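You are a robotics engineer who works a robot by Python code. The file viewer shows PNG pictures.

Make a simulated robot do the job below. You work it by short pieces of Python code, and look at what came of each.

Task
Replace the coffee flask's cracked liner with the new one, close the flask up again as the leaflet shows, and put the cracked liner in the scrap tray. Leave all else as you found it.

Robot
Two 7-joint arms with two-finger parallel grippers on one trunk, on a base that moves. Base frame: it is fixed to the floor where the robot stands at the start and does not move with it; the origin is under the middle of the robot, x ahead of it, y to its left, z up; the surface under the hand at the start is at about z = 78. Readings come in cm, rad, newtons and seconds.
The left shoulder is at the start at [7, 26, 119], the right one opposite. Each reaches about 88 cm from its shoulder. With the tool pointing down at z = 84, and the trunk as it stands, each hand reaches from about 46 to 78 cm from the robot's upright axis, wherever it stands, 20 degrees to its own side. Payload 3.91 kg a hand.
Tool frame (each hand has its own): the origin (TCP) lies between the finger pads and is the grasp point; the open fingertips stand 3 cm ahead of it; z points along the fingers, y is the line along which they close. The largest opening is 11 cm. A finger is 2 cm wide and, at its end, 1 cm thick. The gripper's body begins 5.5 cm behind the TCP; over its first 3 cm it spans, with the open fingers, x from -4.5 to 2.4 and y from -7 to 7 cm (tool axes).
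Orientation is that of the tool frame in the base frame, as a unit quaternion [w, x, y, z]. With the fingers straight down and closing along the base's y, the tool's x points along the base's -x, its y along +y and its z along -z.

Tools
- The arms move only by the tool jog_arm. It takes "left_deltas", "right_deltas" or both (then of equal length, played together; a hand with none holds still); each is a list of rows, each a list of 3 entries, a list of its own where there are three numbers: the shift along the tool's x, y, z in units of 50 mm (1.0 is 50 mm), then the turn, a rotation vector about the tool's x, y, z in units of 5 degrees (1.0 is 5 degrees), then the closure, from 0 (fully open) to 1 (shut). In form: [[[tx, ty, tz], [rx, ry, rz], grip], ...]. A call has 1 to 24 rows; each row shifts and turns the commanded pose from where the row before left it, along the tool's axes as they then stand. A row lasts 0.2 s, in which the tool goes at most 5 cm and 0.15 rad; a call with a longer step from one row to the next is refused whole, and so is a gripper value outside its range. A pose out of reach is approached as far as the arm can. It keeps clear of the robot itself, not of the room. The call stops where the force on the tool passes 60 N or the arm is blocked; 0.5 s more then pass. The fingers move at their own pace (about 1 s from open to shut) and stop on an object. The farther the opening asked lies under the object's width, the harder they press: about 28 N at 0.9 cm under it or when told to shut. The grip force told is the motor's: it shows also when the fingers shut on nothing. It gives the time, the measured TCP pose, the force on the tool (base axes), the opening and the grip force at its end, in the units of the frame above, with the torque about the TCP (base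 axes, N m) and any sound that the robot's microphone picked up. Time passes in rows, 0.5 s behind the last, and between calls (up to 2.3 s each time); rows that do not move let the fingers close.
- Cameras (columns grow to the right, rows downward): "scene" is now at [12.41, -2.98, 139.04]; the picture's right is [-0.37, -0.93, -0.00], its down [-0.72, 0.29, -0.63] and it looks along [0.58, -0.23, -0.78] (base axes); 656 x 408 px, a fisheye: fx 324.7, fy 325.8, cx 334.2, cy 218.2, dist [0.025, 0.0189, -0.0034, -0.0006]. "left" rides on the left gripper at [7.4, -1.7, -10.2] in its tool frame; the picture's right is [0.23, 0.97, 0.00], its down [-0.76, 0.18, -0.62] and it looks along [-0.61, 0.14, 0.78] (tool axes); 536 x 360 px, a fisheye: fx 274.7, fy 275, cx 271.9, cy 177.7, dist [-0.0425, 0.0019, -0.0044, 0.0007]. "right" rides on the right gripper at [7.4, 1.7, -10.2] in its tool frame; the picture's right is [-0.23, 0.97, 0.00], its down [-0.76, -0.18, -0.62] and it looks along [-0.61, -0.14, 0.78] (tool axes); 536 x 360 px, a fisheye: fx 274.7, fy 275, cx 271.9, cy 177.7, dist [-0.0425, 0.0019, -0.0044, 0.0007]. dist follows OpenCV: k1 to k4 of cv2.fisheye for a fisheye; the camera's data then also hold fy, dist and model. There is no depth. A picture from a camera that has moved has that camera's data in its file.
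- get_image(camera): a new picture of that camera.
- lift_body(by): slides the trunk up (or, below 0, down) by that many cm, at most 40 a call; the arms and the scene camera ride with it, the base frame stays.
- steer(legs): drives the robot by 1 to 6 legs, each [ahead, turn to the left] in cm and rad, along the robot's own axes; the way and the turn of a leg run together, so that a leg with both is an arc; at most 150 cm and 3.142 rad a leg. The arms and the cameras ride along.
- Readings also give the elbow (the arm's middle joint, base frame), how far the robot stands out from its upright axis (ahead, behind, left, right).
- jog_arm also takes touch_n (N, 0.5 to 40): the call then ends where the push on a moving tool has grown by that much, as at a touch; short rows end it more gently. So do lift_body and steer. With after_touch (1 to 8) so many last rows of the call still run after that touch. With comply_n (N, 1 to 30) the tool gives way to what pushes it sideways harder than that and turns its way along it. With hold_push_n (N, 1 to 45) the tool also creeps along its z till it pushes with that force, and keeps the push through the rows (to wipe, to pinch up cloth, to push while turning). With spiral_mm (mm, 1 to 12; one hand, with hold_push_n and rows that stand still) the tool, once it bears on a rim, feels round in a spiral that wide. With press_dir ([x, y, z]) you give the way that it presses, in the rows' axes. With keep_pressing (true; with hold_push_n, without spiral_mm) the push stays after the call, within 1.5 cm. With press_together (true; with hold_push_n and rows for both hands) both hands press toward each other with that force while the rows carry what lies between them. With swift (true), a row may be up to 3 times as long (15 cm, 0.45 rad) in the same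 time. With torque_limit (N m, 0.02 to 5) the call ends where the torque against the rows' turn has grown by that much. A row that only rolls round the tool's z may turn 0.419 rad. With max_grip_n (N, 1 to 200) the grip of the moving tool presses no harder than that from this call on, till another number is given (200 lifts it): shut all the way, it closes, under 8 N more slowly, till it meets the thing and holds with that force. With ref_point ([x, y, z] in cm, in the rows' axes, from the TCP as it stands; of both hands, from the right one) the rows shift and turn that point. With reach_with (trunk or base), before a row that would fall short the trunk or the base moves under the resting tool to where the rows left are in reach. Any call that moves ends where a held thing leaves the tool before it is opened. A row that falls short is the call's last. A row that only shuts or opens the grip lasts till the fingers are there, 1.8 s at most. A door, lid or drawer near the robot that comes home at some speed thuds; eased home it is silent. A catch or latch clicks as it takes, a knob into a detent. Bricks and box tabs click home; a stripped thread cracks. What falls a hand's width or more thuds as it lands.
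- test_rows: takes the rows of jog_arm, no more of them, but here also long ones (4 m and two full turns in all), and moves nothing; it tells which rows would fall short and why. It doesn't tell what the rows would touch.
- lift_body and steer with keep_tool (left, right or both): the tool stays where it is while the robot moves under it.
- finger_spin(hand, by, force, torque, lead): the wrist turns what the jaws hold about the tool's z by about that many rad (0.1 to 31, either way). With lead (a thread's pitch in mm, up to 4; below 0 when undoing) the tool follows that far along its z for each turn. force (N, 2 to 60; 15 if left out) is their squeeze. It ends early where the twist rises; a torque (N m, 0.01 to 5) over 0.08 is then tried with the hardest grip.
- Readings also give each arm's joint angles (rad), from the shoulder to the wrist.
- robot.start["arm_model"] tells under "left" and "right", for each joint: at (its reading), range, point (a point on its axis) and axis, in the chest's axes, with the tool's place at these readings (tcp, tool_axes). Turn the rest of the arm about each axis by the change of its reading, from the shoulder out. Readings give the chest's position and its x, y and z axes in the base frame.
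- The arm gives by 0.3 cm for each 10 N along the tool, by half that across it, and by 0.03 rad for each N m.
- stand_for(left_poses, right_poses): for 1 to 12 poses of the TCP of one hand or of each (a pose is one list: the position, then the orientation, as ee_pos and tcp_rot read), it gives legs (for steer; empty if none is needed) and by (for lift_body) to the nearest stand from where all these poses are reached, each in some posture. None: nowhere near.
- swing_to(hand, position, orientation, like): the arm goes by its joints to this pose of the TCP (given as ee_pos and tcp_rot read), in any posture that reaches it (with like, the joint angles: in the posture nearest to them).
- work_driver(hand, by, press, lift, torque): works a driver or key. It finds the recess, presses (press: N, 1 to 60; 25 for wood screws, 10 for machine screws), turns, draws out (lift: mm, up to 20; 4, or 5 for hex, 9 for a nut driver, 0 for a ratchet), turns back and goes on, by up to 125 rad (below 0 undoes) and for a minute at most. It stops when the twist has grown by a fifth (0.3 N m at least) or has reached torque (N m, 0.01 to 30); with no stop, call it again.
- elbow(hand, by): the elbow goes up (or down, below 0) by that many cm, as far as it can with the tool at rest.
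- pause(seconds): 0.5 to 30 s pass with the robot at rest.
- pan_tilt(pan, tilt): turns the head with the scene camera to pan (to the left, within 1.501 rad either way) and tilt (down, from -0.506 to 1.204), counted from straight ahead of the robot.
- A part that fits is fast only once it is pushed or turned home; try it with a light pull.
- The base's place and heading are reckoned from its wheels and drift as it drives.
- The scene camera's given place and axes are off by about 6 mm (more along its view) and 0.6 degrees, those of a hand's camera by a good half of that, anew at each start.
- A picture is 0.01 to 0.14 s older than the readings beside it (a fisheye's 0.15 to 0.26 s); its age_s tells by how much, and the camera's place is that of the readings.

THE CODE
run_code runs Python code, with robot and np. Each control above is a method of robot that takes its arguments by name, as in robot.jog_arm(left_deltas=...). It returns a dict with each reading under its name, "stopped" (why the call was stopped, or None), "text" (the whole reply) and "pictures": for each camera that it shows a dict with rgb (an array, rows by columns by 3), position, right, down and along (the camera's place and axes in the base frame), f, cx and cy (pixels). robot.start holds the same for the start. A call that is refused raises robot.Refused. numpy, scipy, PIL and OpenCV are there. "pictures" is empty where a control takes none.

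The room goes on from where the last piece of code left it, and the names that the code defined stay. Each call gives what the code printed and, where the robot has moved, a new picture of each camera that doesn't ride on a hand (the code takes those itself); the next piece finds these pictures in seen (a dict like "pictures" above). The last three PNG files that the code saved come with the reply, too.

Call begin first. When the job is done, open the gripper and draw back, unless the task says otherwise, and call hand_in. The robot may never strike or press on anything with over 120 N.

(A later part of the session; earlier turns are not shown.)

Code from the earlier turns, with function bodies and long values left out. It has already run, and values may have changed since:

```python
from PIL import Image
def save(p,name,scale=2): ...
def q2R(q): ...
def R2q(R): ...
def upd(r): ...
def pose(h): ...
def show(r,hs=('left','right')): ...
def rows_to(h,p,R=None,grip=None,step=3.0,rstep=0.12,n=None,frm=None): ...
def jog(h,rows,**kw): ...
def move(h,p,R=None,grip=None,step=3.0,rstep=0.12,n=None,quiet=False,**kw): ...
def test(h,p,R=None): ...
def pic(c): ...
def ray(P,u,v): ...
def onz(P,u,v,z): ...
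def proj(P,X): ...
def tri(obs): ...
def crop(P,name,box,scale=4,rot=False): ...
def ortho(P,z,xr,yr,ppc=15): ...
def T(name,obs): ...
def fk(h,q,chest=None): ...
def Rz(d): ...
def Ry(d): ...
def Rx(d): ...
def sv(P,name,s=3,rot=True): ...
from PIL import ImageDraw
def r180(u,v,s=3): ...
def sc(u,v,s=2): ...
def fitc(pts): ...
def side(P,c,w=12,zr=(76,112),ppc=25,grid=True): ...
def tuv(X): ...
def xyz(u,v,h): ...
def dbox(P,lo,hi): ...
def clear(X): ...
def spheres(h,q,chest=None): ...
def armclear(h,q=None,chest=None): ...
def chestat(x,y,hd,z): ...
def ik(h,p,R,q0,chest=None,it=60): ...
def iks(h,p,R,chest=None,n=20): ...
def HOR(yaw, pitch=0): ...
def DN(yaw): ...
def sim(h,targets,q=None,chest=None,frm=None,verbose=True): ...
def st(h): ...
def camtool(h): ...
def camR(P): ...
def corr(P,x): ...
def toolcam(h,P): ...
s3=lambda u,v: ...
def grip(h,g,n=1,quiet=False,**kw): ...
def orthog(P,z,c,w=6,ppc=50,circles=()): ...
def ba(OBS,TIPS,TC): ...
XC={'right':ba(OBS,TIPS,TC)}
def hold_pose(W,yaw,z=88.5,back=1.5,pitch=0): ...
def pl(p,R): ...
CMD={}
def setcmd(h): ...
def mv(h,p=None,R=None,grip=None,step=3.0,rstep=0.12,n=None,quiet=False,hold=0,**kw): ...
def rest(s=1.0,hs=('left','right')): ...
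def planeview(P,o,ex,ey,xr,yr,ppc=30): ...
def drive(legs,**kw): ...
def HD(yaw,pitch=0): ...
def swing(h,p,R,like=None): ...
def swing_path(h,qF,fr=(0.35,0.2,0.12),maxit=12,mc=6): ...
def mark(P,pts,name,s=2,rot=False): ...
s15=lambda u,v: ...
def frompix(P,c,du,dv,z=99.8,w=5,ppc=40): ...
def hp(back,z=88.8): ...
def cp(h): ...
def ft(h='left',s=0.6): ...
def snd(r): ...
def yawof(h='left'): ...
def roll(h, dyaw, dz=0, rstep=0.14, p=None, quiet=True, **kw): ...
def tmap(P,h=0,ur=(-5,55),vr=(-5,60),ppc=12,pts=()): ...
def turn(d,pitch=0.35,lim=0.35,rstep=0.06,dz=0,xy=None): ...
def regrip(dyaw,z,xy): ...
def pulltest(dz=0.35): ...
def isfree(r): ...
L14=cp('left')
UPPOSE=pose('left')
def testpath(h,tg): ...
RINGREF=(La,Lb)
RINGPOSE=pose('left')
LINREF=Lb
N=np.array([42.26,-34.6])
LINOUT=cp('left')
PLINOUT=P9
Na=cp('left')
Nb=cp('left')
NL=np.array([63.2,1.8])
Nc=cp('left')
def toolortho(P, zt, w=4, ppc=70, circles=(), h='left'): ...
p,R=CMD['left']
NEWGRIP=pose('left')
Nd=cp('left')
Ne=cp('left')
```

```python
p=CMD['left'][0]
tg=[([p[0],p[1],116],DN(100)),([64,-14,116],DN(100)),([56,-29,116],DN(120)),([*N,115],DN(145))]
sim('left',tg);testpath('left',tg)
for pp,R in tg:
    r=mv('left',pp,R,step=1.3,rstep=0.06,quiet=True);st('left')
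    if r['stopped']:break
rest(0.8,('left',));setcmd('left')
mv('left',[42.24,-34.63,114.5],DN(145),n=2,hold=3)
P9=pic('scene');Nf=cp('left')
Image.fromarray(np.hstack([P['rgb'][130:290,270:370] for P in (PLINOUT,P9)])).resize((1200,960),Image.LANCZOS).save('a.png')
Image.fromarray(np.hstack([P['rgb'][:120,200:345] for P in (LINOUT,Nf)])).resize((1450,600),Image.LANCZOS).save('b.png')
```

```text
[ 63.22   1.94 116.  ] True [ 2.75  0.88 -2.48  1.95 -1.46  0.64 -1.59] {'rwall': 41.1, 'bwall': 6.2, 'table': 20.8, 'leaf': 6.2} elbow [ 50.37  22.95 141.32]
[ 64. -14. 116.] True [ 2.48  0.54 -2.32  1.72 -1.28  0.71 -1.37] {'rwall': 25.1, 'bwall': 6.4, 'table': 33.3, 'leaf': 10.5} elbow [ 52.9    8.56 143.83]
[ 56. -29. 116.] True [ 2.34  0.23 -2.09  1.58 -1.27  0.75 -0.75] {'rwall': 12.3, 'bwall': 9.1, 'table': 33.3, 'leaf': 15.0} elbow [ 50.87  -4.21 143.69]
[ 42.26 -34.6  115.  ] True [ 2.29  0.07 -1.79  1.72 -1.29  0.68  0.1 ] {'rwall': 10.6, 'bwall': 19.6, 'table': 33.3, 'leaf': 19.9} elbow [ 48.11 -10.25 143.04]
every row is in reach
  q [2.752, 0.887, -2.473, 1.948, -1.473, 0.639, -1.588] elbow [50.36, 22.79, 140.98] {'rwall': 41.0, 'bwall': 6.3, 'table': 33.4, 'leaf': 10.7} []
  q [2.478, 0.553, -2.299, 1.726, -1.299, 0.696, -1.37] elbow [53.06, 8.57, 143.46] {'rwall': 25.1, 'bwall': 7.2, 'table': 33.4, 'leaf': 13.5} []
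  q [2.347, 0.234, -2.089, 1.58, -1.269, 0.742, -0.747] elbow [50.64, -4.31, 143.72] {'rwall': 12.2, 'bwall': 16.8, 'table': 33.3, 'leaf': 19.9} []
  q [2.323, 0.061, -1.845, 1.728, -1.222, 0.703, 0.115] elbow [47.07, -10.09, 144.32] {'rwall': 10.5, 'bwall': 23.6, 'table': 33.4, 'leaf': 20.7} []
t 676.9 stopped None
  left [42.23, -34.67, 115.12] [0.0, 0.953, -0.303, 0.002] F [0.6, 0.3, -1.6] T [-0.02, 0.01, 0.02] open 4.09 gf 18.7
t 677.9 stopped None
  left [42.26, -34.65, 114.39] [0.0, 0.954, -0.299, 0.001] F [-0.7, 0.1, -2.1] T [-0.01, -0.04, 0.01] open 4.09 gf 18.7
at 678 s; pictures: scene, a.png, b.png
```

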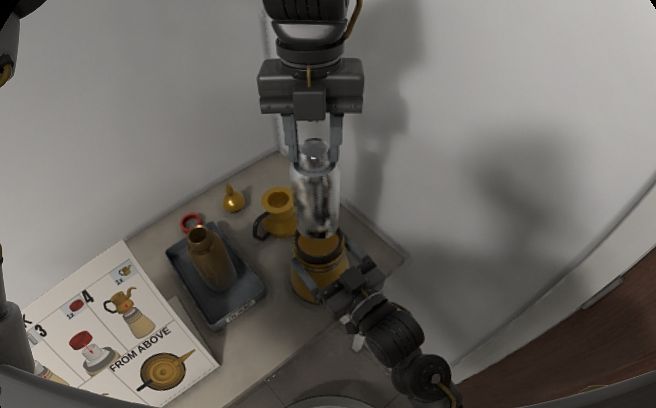

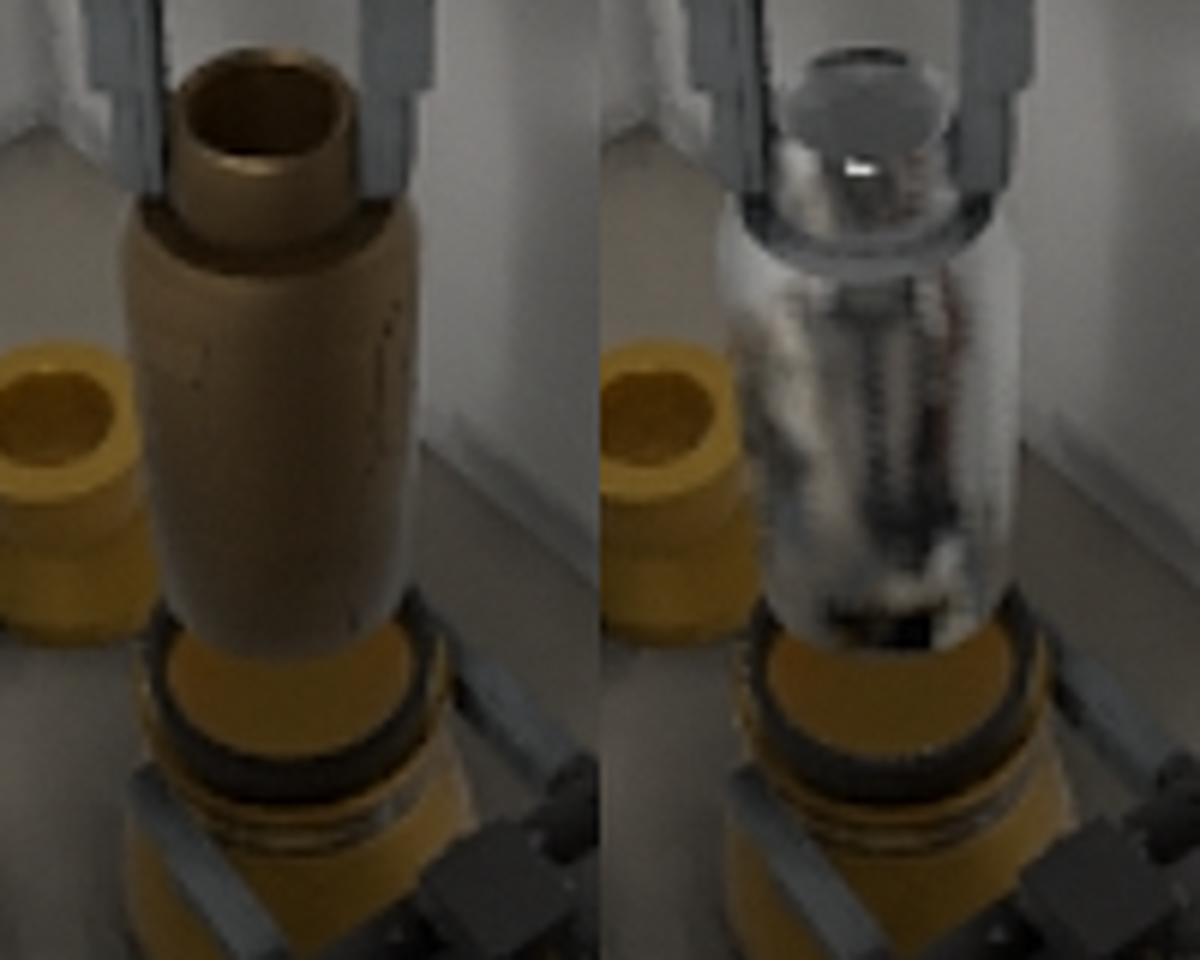

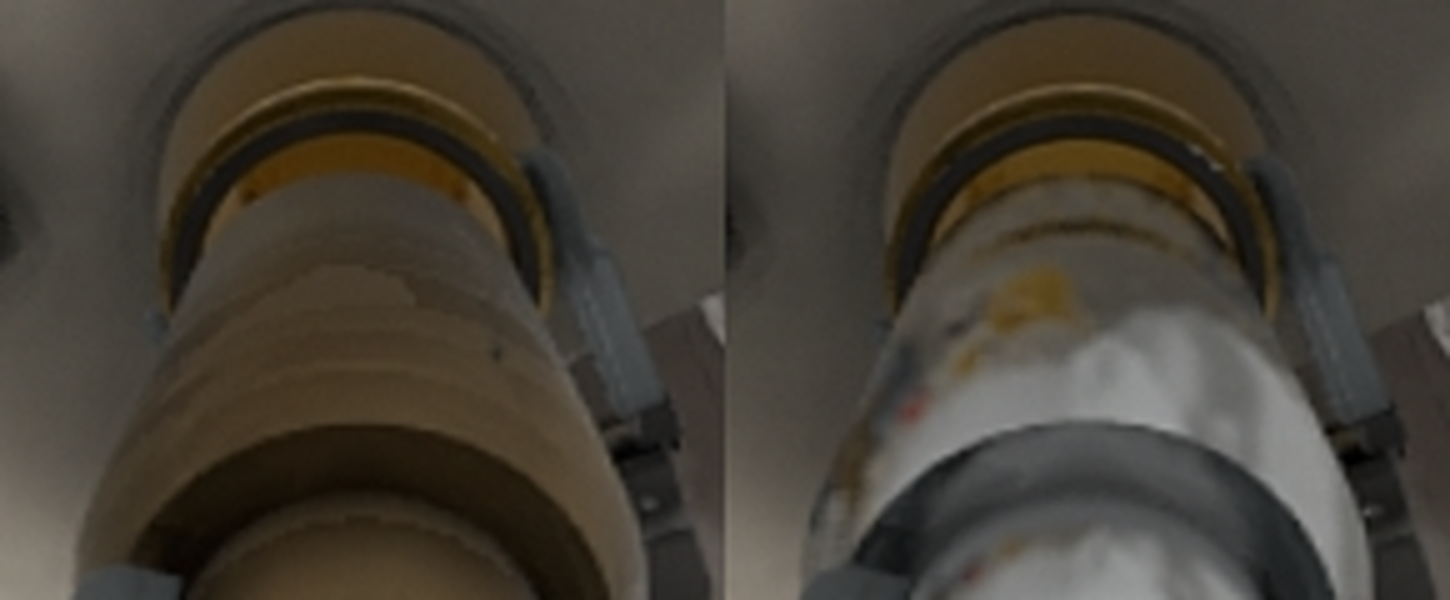

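```python
r=mv('left',[42.24,-34.63,109.5],step=0.25,touch_n=2.5)
if not r['stopped']: r=mv('left',[42.24,-34.63,100],step=0.45,touch_n=2.5)
if not r['stopped']: r=mv('left',[42.26,-34.62,96.9],step=0.15,touch_n=3)
ft()
P9=pic('scene');crop(P9,'b.png',(270,170,370,290),7)
Ng=cp('left')
Image.fromarray(np.hstack([P['rgb'][:240,130:400] for P in (LINREF,Ng)])).resize((1620,720),Image.LANCZOS).save('a.png')
```

```text
t 682.2 stopped None
  left [42.29, -34.65, 109.44] [0.0, 0.954, -0.299, 0.002] F [-0.2, -0.4, -1.9] T [0.02, 0.0, 0.0] open 4.09 gf 18.6
t 687.1 stopped None
  left [42.26, -34.69, 99.84] [0.0, 0.954, -0.299, 0.001] F [-0.5, 0.4, -2.3] T [0.02, -0.01, -0.01] open 4.09 gf 18.3
t 691.4 stopped stopped in row 19 (left hand): the force on the tool changed by as much as was asked; the commanded pose now lies on the row's line, as far along as the tool got
  left [42.24, -34.74, 97.41] [0.0, 0.954, -0.299, 0.001] F [0.3, -0.2, -2.7] T [0.01, 0.0, 0.0] open 4.09 gf 18.5
p [ 42.24 -34.73  97.42] yaw 145.2 F [-1.0, 0.1, -2.1] T [0.03, 0.02, 0.02] op 4.09 | R F [-0.3, 0.3, 0.4] T [0.14, 0.03, 0.21] []
at 692 s; pictures: scene, b.png, a.png
```

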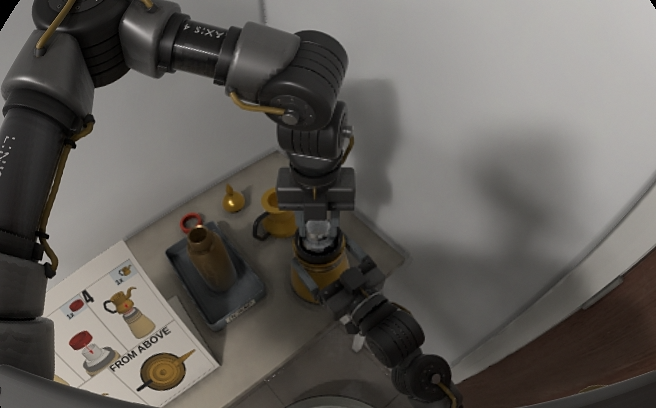

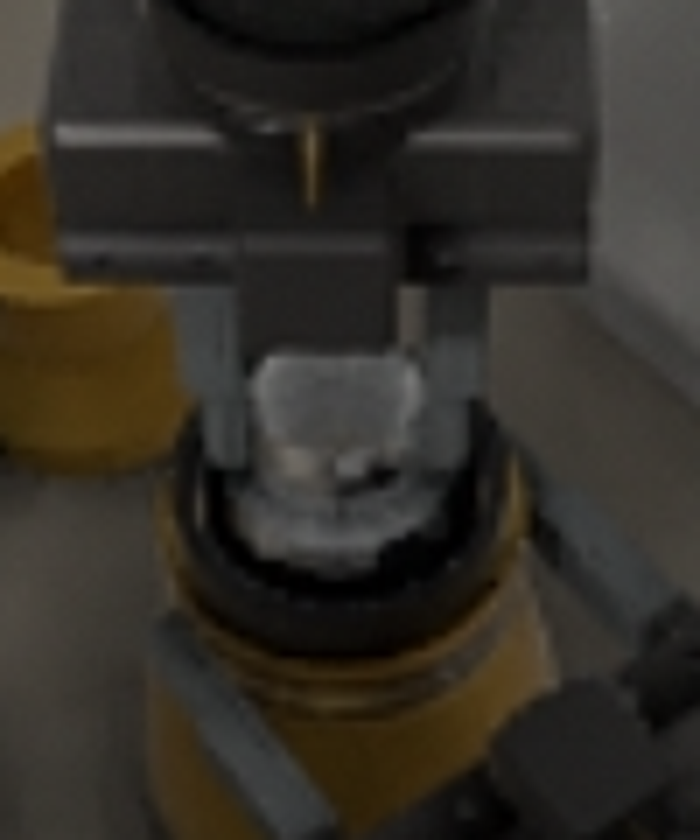

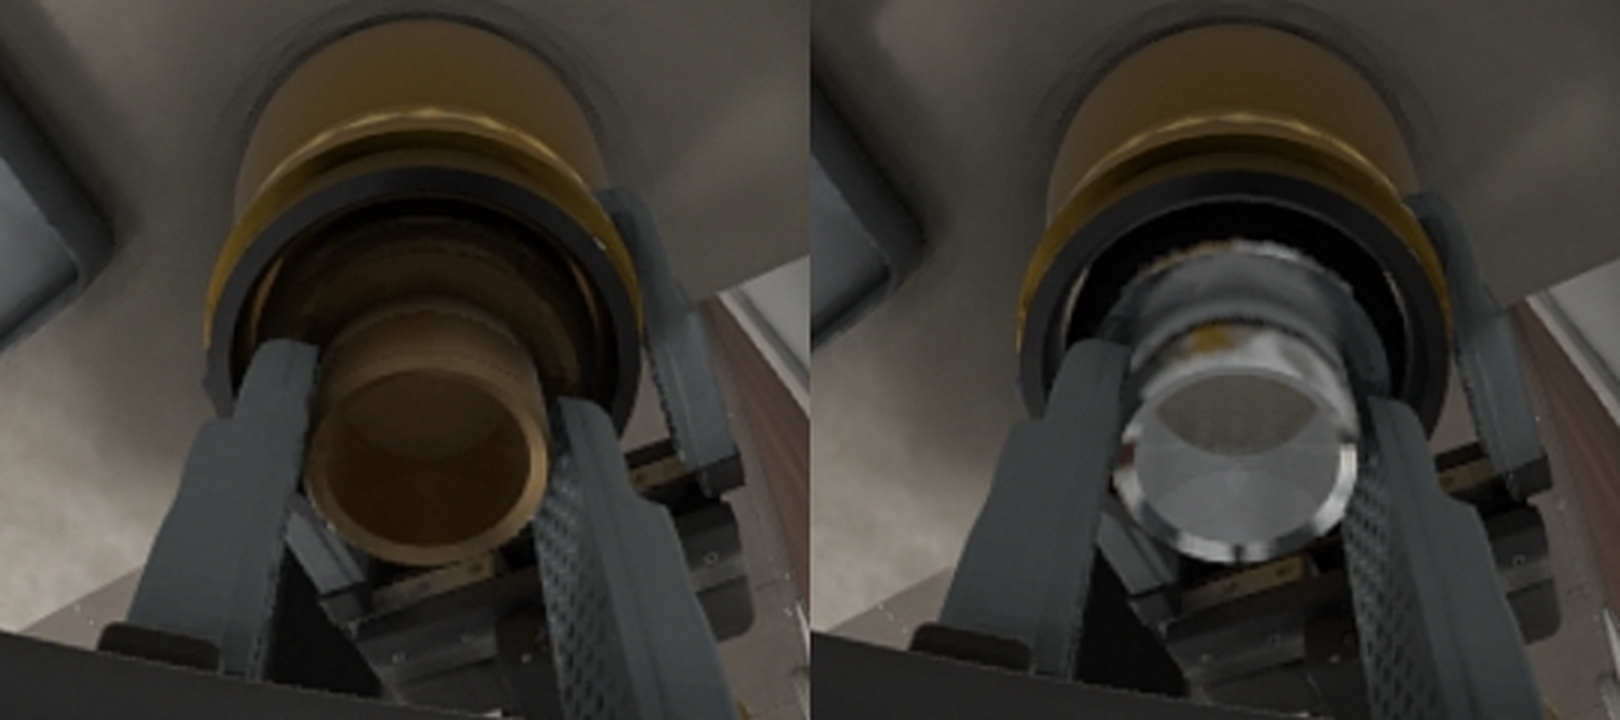

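```python
for k in range(8):
    mv('left',[42.27,-34.64,CMD['left'][0][2]-0.1],DN(145),n=1,quiet=True);r=ft()
    if r['left_contact_force'][2]>3.0: break
mv('left',CMD['left'][0]+[0,0,0.1],n=1,quiet=True)
grip('left',0.42);Nh=cp('left');NEWIN=pose('left')
setcmd('left');mv('left',[*N,102],step=0.6,hold=2)
Ni=cp('left')
Image.fromarray(np.hstack([orthog(P,96.3,N,5,60,(2.08,)) for P in (Nh,Ni)]+[orthog(Ni,93.1,N,5,60,(4.2,3.6))])).save('a.png')
```

```text
p [ 42.33 -34.4   97.52] yaw 144.7 F [0.5, -2.3, 2.6] T [-0.19, -0.05, -0.02] op 4.09 | R F [-0.6, 0.8, 0.3] T [0.02, -0.11, -0.25] []
p [ 42.33 -34.39  97.52] yaw 144.7 F [0.4, -1.8, 1.9] T [-0.19, -0.01, 0.02] op 4.09 | R F [0.3, 0.8, 0.3] T [-0.22, -0.08, -0.21] []
p [ 42.31 -34.44  97.51] yaw 144.8 F [-0.7, -1.3, 5.5] T [-0.03, -0.01, 0.02] op 4.09 | R F [-0.2, 0.3, 0.8] T [0.02, 0.0, 0.2] []
t 696.4 stopped None
  left [42.31, -34.44, 97.51] [0.001, 0.953, -0.302, -0.002] F [-0.3, -0.5, 0.0] T [-0.01, 0.0, 0.0] open 6.38 gf 0.2
t 698.5 stopped None
  left [42.3, -34.63, 101.82] [0.0, 0.953, -0.302, -0.002] F [0.5, 0.9, -0.6] T [0.02, 0.03, 0.0] open 6.38 gf 0.0
at 699 s; pictures: scene, a.png
```

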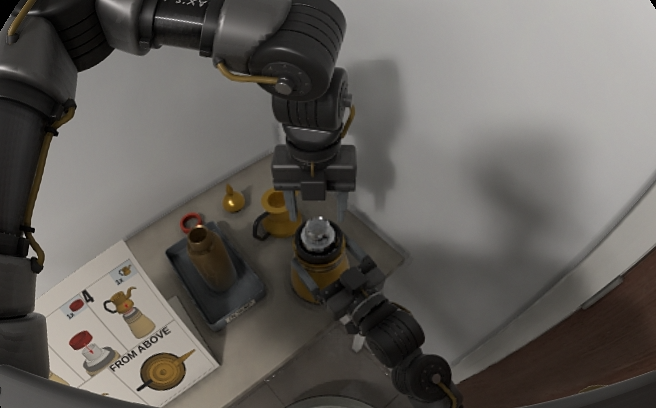

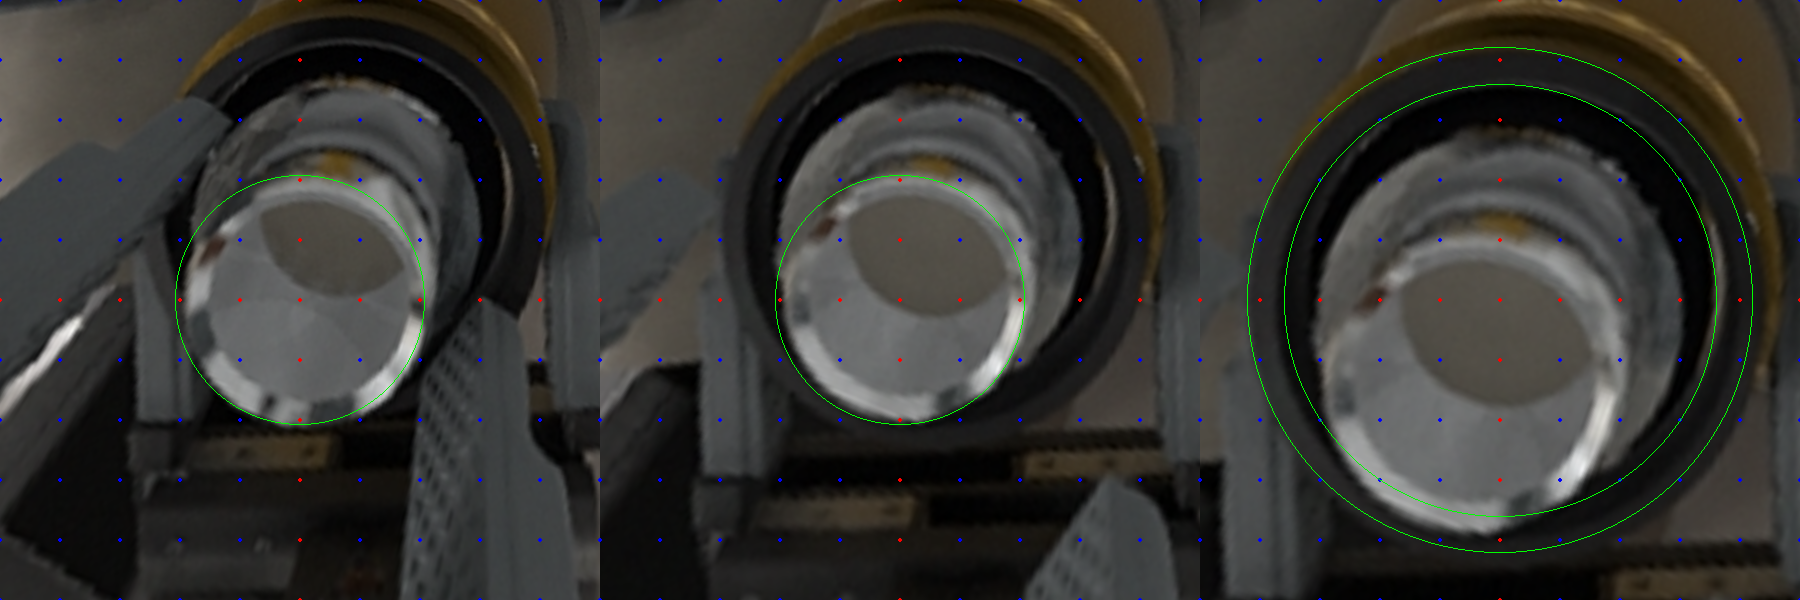

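```python
mv('left',[*N,104],step=1.0,grip=0.33,quiet=True)
roll('left',25-yawof());st('left')
mv('left',[62,-27,103],step=2.0,quiet=True)
RP=RINGPOSE[0]
mv('left',[RP[0],RP[1],98],step=2.0,quiet=True);st('left')
mv('left',[RP[0],RP[1],85],step=1.5,touch_n=4,hold=1,quiet=True);setcmd('left')
mv('left',[RP[0],RP[1],81.7],DN(25),step=0.4,touch_n=3,hold=2);st('left')
La=cp('left')
Image.fromarray(np.hstack([toolortho(P,2.0,circles=(2.78,2.15),ppc=70) for P in (RINGREF[1],La)])).save('a.png')
```

```text
q [2.244, -0.007, -2.093, 1.873, -0.89, 0.499, -1.794] elbow [47.92, -13.37, 140.88] {'rwall': 10.0, 'bwall': 23.4, 'table': 22.7, 'leaf': 20.2} []
  q [2.039, 0.581, -2.299, 1.504, -1.143, 0.408, -2.794] elbow [60.15, 4.69, 131.32] {'rwall': 26.3, 'bwall': 0.5, 'table': 16.7, 'leaf': 13.8} []
t 715.9 stopped None
  left [72.16, -15.24, 81.68] [0.002, -0.218, 0.976, -0.001] F [-0.1, -0.3, 0.1] T [-0.02, -0.01, 0.0] open 7.38 gf 0.2
  q [1.709, 0.56, -2.314, 1.386, -0.927, 0.229, -2.805] elbow [62.22, 2.83, 121.05] {'rwall': 26.4, 'bwall': 0.4, 'table': 0.6, 'leaf': 8.2} []
at 716 s; pictures: scene, a.png
```

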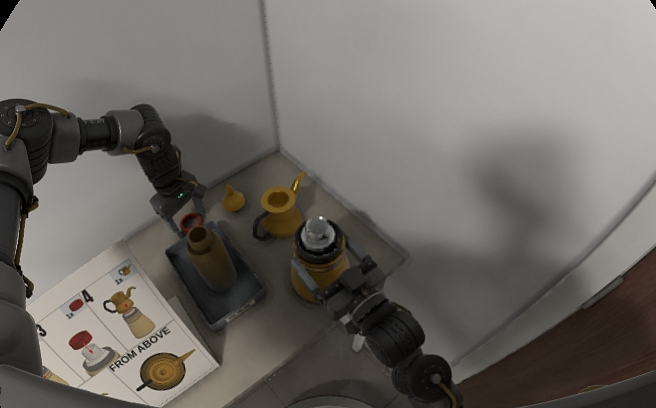

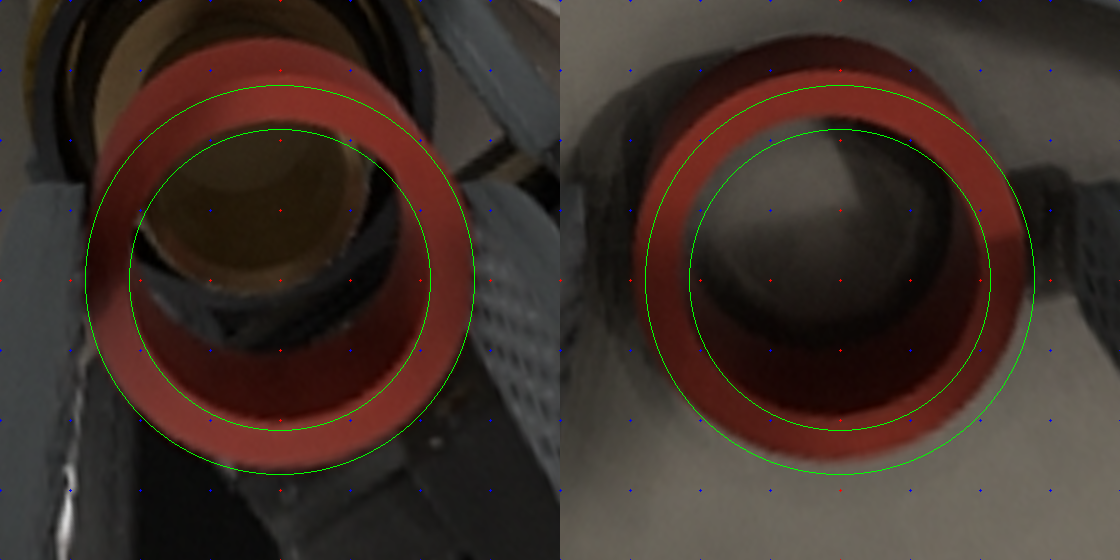

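```python
setcmd('left');p,R=CMD['left']
mv('left',p+R.apply([0.12,-0.13,0]),DN(25),n=2,hold=2,quiet=True)
grip('left',1.0,max_grip_n=5);grip('left',1.0,max_grip_n=18);ft()
setcmd('left');p=CMD['left'][0]
mv('left',p+[0,0,3],step=0.6,quiet=True)
mv('left',[p[0],p[1],103],step=2.0,quiet=True)
mv('left',[62,-27,104],step=2.0,quiet=True)
mv('left',[*N,103.5],DN(25),step=2.0,quiet=True)
roll('left',120);rest(0.5,('left',));setcmd('left')
mv('left',[42.2,-34.66,101.0],DN(145),step=0.5,hold=3);st('left')
Lb=cp('left')
Image.fromarray(np.hstack([toolortho(P,2.0,circles=(2.78,2.15),ppc=70) for P in (RINGREF[1],Lb)])).save('a.png')
Image.fromarray(np.hstack([orthog(P,96.3,N,4,70,(2.08,)) for P in (RINGREF[1],Lb)])).save('b.png')
```

```text
t 719.3 stopped None
  left [71.95, -15.35, 81.64] [-0.001, -0.214, 0.977, 0.003] F [-0.2, 0.8, 0.5] T [-0.01, 0.03, 0.03] open 5.54 gf 5.7
t 719.8 stopped None
  left [71.95, -15.35, 81.64] [-0.001, -0.214, 0.977, 0.003] F [0.1, 0.8, 0.2] T [-0.01, -0.02, 0.03] open 5.51 gf 15.7
p [ 71.95 -15.35  81.64] yaw 24.7 F [0.4, 0.3, -0.4] T [0.02, 0.0, 0.0] op 5.49 | R F [-2.1, -1.2, 0.5] T [-0.15, -0.03, -0.22] []
t 732.9 stopped None
  left [42.41, -34.6, 103.72] [0.003, 0.954, -0.3, 0.0] F [-0.1, 0.7, -0.9] T [-0.01, 0.02, -0.01] open 5.49 gf 15.3
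t 734.7 stopped None
  left [42.2, -34.61, 101.02] [0.002, 0.954, -0.301, 0.0] F [-0.6, 0.8, 0.2] T [0.01, 0.0, -0.04] open 5.49 gf 15.8
  q [2.004, 0.065, -1.843, 1.855, -1.211, 0.344, 0.225] elbow [53.0, -14.08, 133.9] {'rwall': 10.7, 'bwall': 18.4, 'table': 20.1, 'leaf': 17.0} []
at 735 s; pictures: scene, a.png, b.png
```

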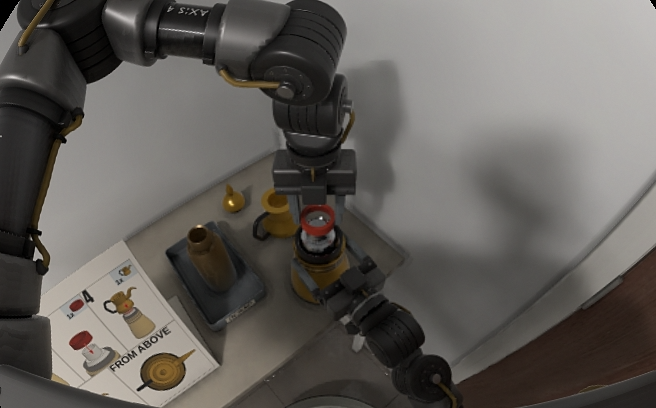

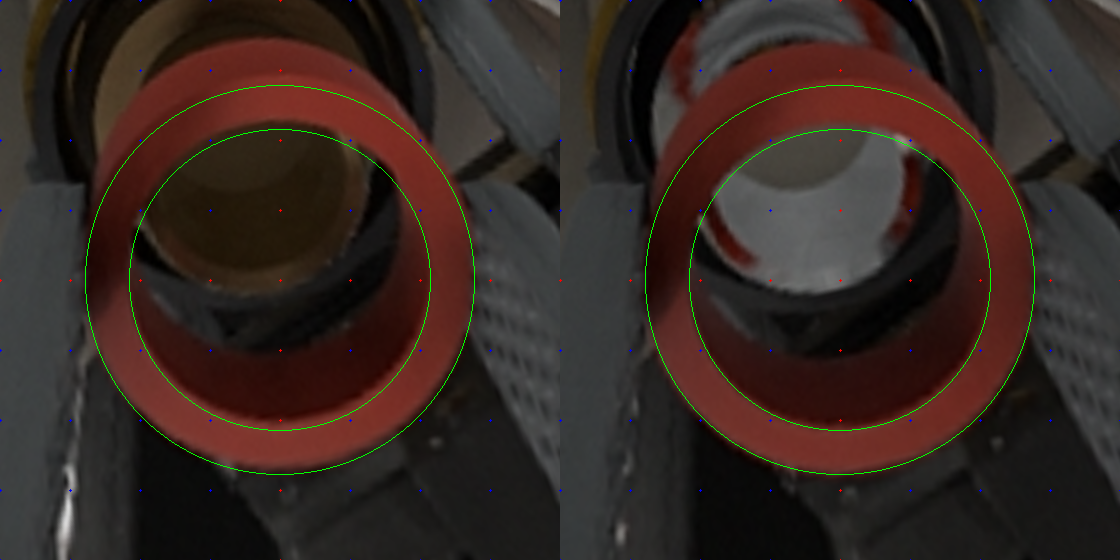

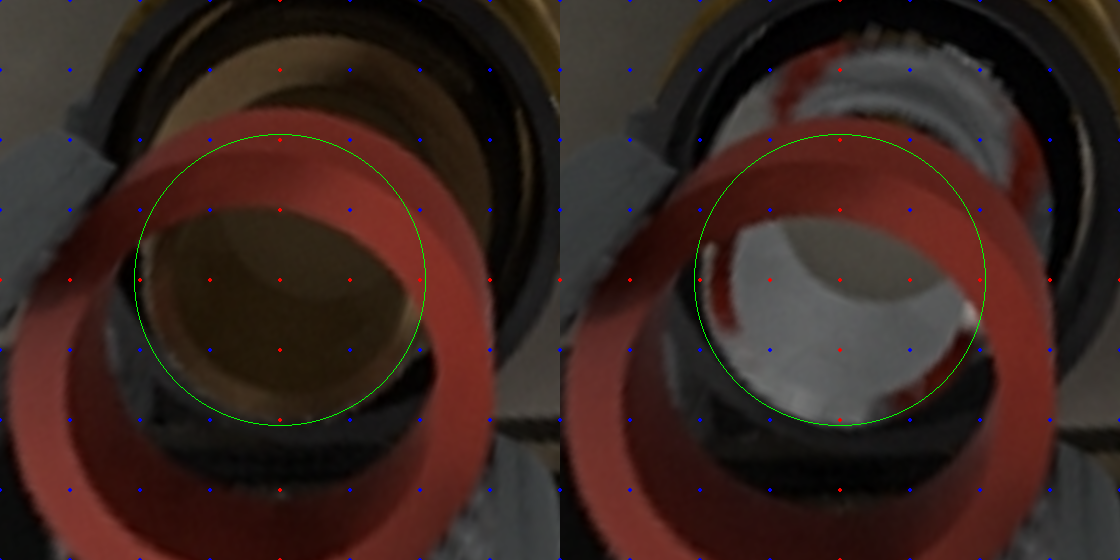

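```python
p,R=CMD['left'];q=p+R.apply([0.09,0,0])
mv('left',[q[0],q[1],100.3],step=0.25,quiet=True)
r=mv('left',[q[0],q[1],98.4],step=0.12,touch_n=2.5);ft()
La=cp('left')
Image.fromarray(np.hstack([toolortho(P,2.0,circles=(2.78,2.15),ppc=70) for P in (RINGREF[0],La)])).save('a.png')
```

```text
t 737.9 stopped stopped in row 9 (left hand): the force on the tool changed by as much as was asked; the commanded pose now lies on the row's line, as far along as the tool got
  left [42.26, -34.79, 99.54] [0.002, 0.954, -0.301, 0.0] F [0.6, 0.4, -0.1] T [0.04, 0.0, -0.02] open 5.49 gf 15.3
p [ 42.34 -34.67  99.59] yaw 145.1 F [0.8, 0.1, -0.4] T [-0.01, 0.0, -0.03] op 5.49 | R F [-1.1, 1.0, 0.5] T [0.0, 0.11, -0.25] []
at 738 s; pictures: scene, a.png
```

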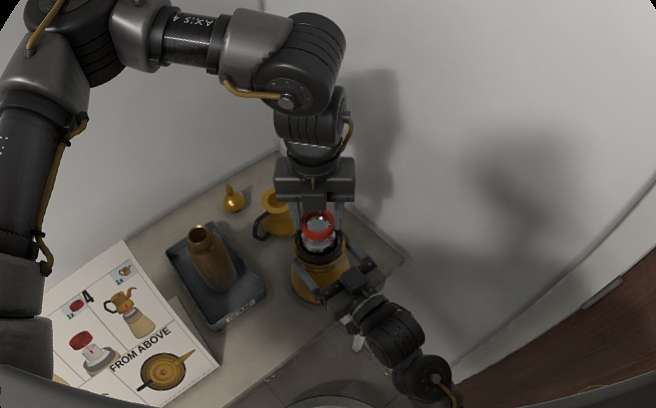

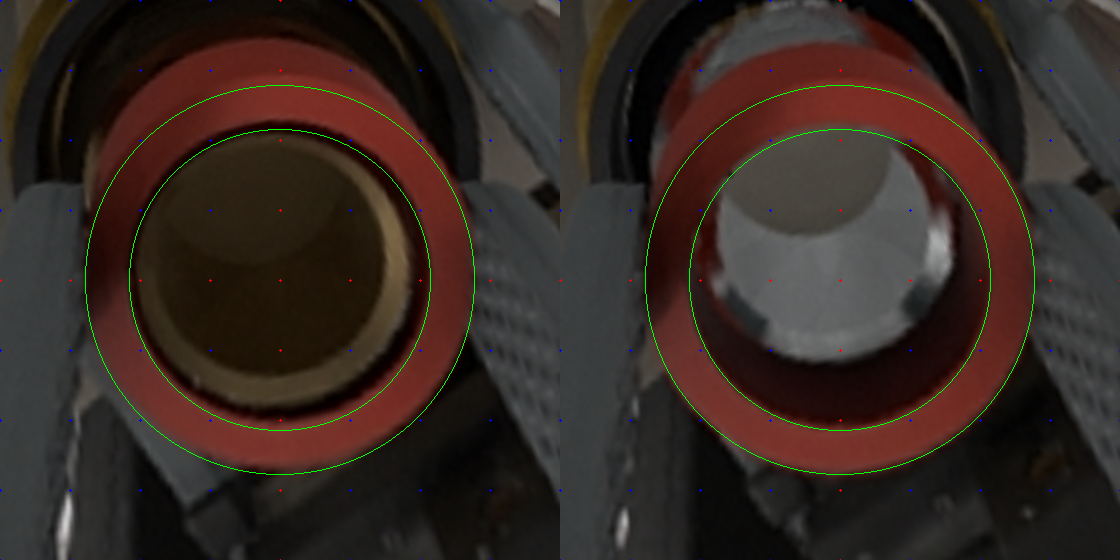

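```python
def bright(a,g=0.6): return (255*(a/255.)**g).astype(np.uint8)
Image.fromarray(np.hstack([bright(toolortho(La,3.3,w=3,circles=(2.17,),ppc=130)),bright(toolortho(RINGREF[1],3.3,w=3,circles=(2.17,),ppc=130))])).save('a.png')
for k in range(1):
    mv('left',CMD['left'][0]-[0,0,0.12],n=1,quiet=True);r=ft('left',2.0)
```

```text
p [ 42.32 -34.65  99.33] yaw 145.0 F [-0.5, -0.4, -0.1] T [-0.03, 0.03, 0.01] op 5.49 | R F [-0.1, 0.4, 1.0] T [0.05, -0.17, -0.08] []
at 741 s; pictures: scene, a.png
```

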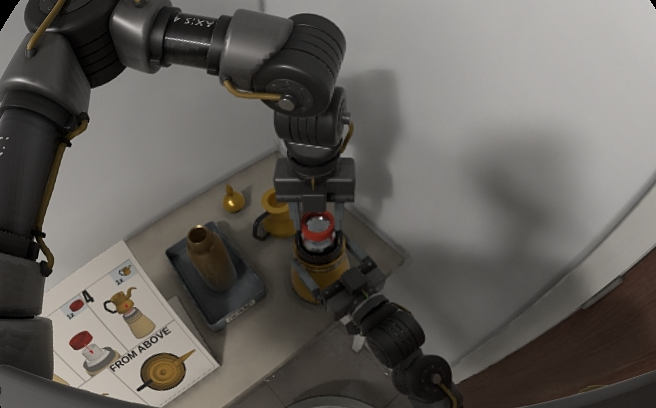

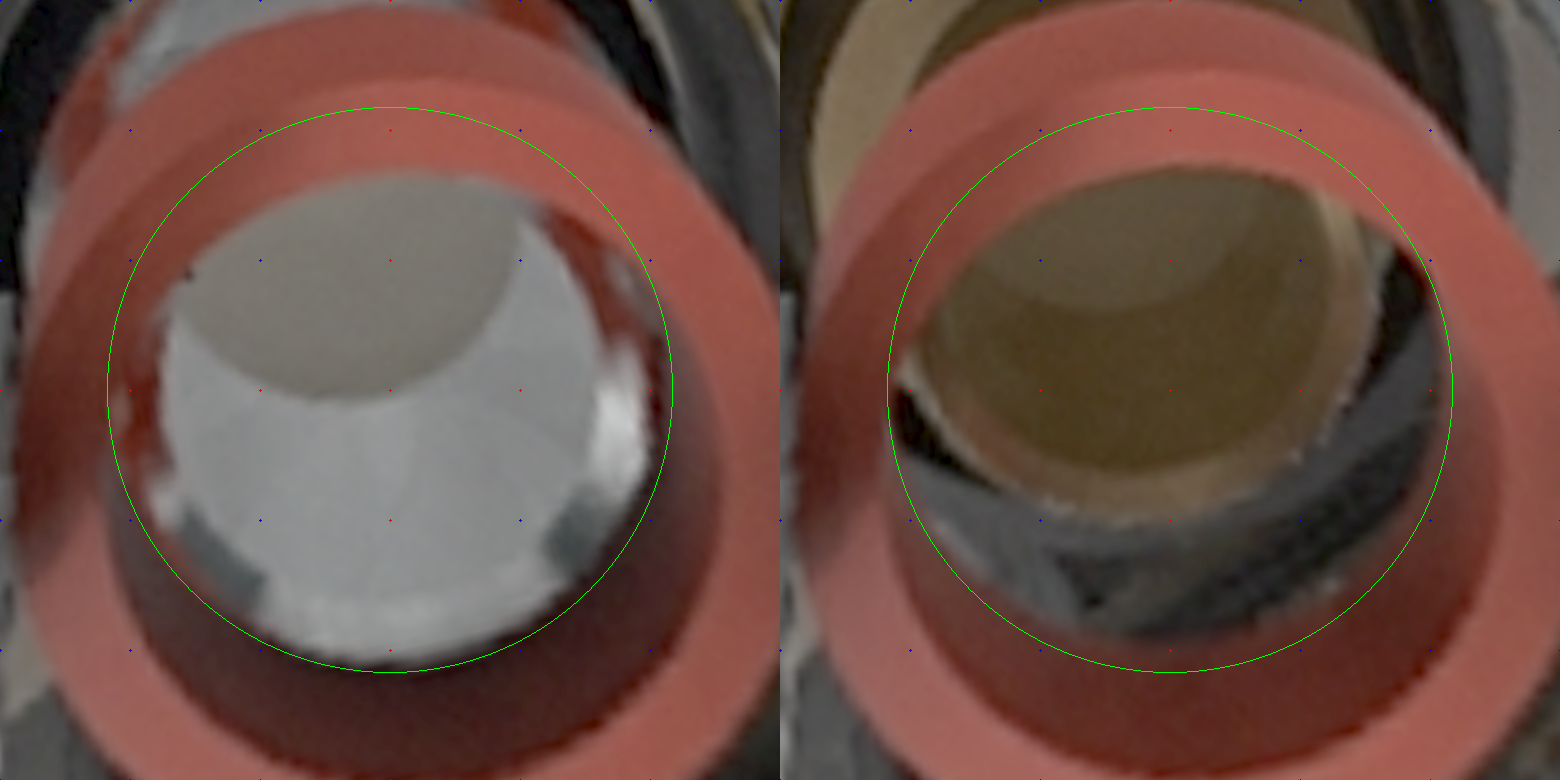

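```python
setcmd('left');q=CMD['left'][0]
r=mv('left',[q[0],q[1],97.0],step=0.12,touch_n=3);ft()
for k in range(6):
    mv('left',CMD['left'][0]-[0,0,0.1],n=1,quiet=True);r=ft()
    if r['left_contact_force'][2]>3.0: break
La=cp('left')
Image.fromarray(np.hstack([bright(toolortho(P,2.0,circles=(2.78,2.15),ppc=70)) for P in (RINGREF[0],La)])).save('a.png')
P9=pic('scene');crop(P9,'b.png',(270,190,370,290),8)
```

```text
t 745.1 stopped stopped in row 19 (left hand): the force on the tool changed by as much as was asked; the commanded pose now lies on the row's line, as far along as the tool got
  left [42.17, -34.63, 97.34] [0.002, 0.954, -0.301, 0.0] F [-0.1, 0.3, 0.2] T [-0.03, -0.01, 0.03] open 5.49 gf 16.0
p [ 42.17 -34.63  97.34] yaw 145.0 F [0.2, 0.5, 0.2] T [0.0, 0.03, 0.04] op 5.49 | R F [0.5, 0.5, 0.0] T [-0.03, -0.16, -0.12] []
p [ 42.07 -34.61  97.33] yaw 145.0 F [-0.6, -0.1, 2.4] T [-0.08, 0.06, -0.01] op 5.49 | R F [-0.2, 0.3, 1.3] T [-0.16, -0.1, -0.27] []
p [ 42.07 -34.58  97.32] yaw 145.0 F [-0.7, -0.1, 5.8] T [-0.16, 0.08, 0.01] op 5.49 | R F [-0.3, -0.5, -0.9] T [0.1, 0.08, 0.02] []
at 748 s; pictures: scene, a.png, b.png
```

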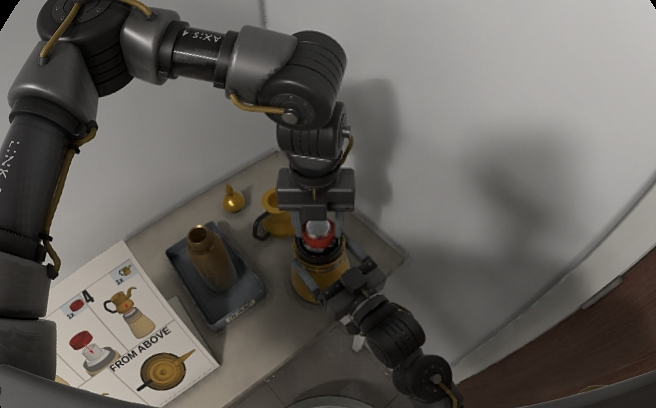

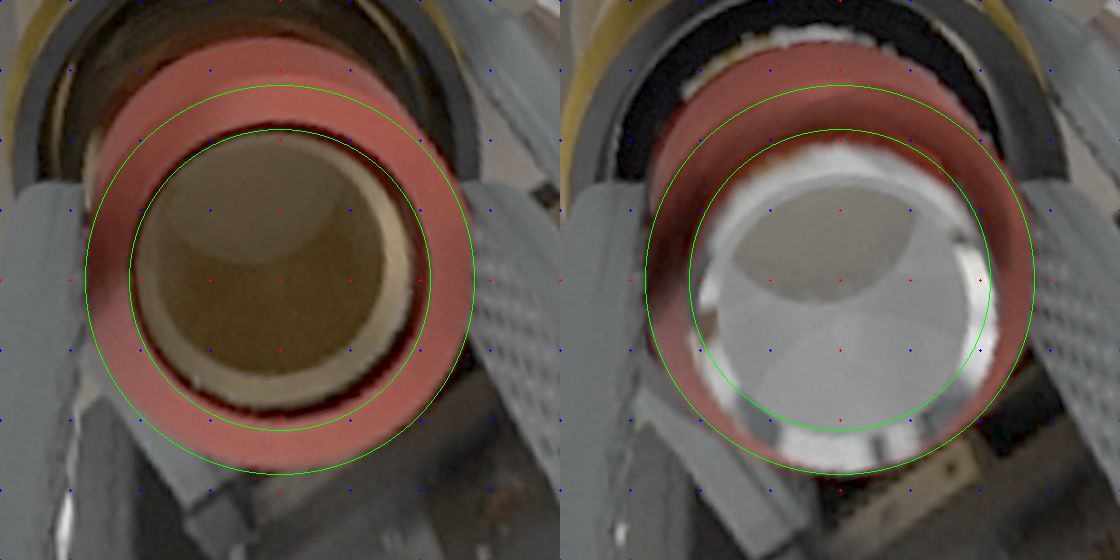

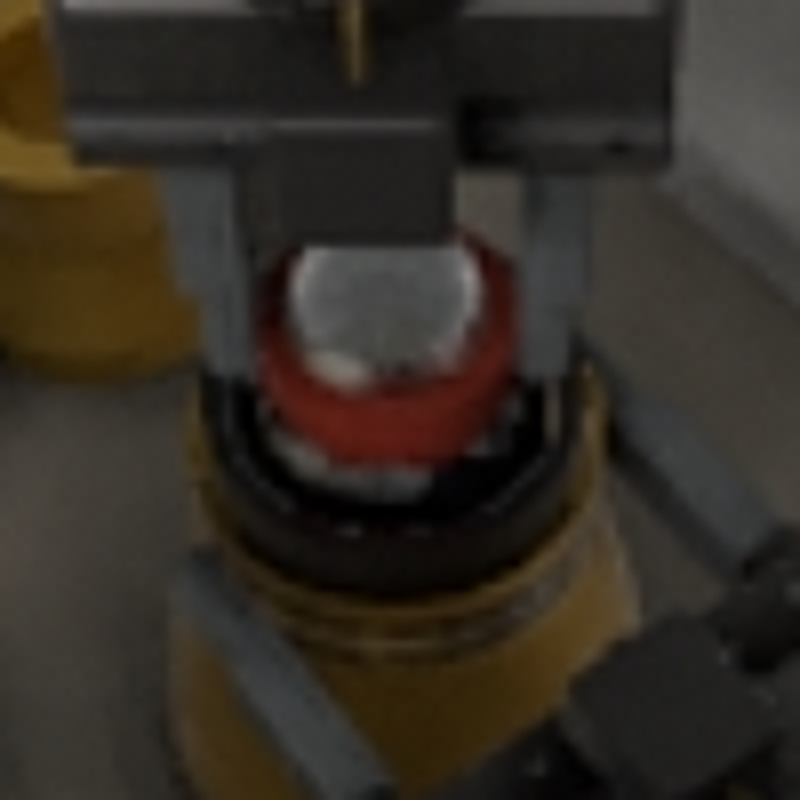

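```python
mv('left',CMD['left'][0]+[0,0,0.15],n=1,quiet=True)
grip('left',0.33);setcmd('left')
mv('left',[*N,102],DN(145),step=0.6,hold=2,quiet=True)
Ca=cp('left')
roll('left',150);rest(0.5,('left',));Cb=cp('left')
Image.fromarray(np.hstack([bright(orthog(P,93.1,N,5,70,(4.2,3.6))) for P in (Ca,Cb)])).save('a.png')
roll('left',124.5-yawof());setcmd('left')
U0=UPPOSE[0]
mv('left',[U0[0],U0[1],101],DN(124.5),grip=0.05,step=2.0,quiet=True)
mv('left',[U0[0],U0[1],91],step=2.0,quiet=True,hold=2);setcmd('left')
mv('left',[U0[0],U0[1],85.0],DN(124.5),step=0.6,touch_n=3,hold=2);st('left')
La=cp('left')
Image.fromarray(np.hstack([toolortho(P,-1.25,w=5,circles=(3.95,2.4),ppc=70) for P in (L14,La)])).save('b.png')
```

```text
t 748.9 stopped None
  left [42.2, -34.67, 97.28] [0.001, 0.954, -0.301, -0.002] F [0.4, -0.2, 0.2] T [-0.02, 0.02, 0.02] open 7.38 gf 0.0
t 755.7 stopped None
  left [42.3, -34.67, 102.06] [-0.001, 0.537, 0.844, 0.001] F [-0.9, -0.1, -0.1] T [0.01, -0.02, -0.02] open 7.38 gf 0.1
t 767.0 stopped None
  left [59.69, -35.19, 85.07] [0.001, 0.886, -0.464, 0.001] F [0.3, 0.7, -0.8] T [0.0, 0.0, 0.05] open 10.53 gf 0.0
  q [1.73, 0.094, -2.227, 1.297, -0.983, 0.314, -0.681] elbow [56.23, -14.11, 122.54] {'rwall': 6.0, 'bwall': 13.2, 'table': 4.1, 'leaf': 9.7} []
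at 767 s; pictures: scene, a.png, b.png
```

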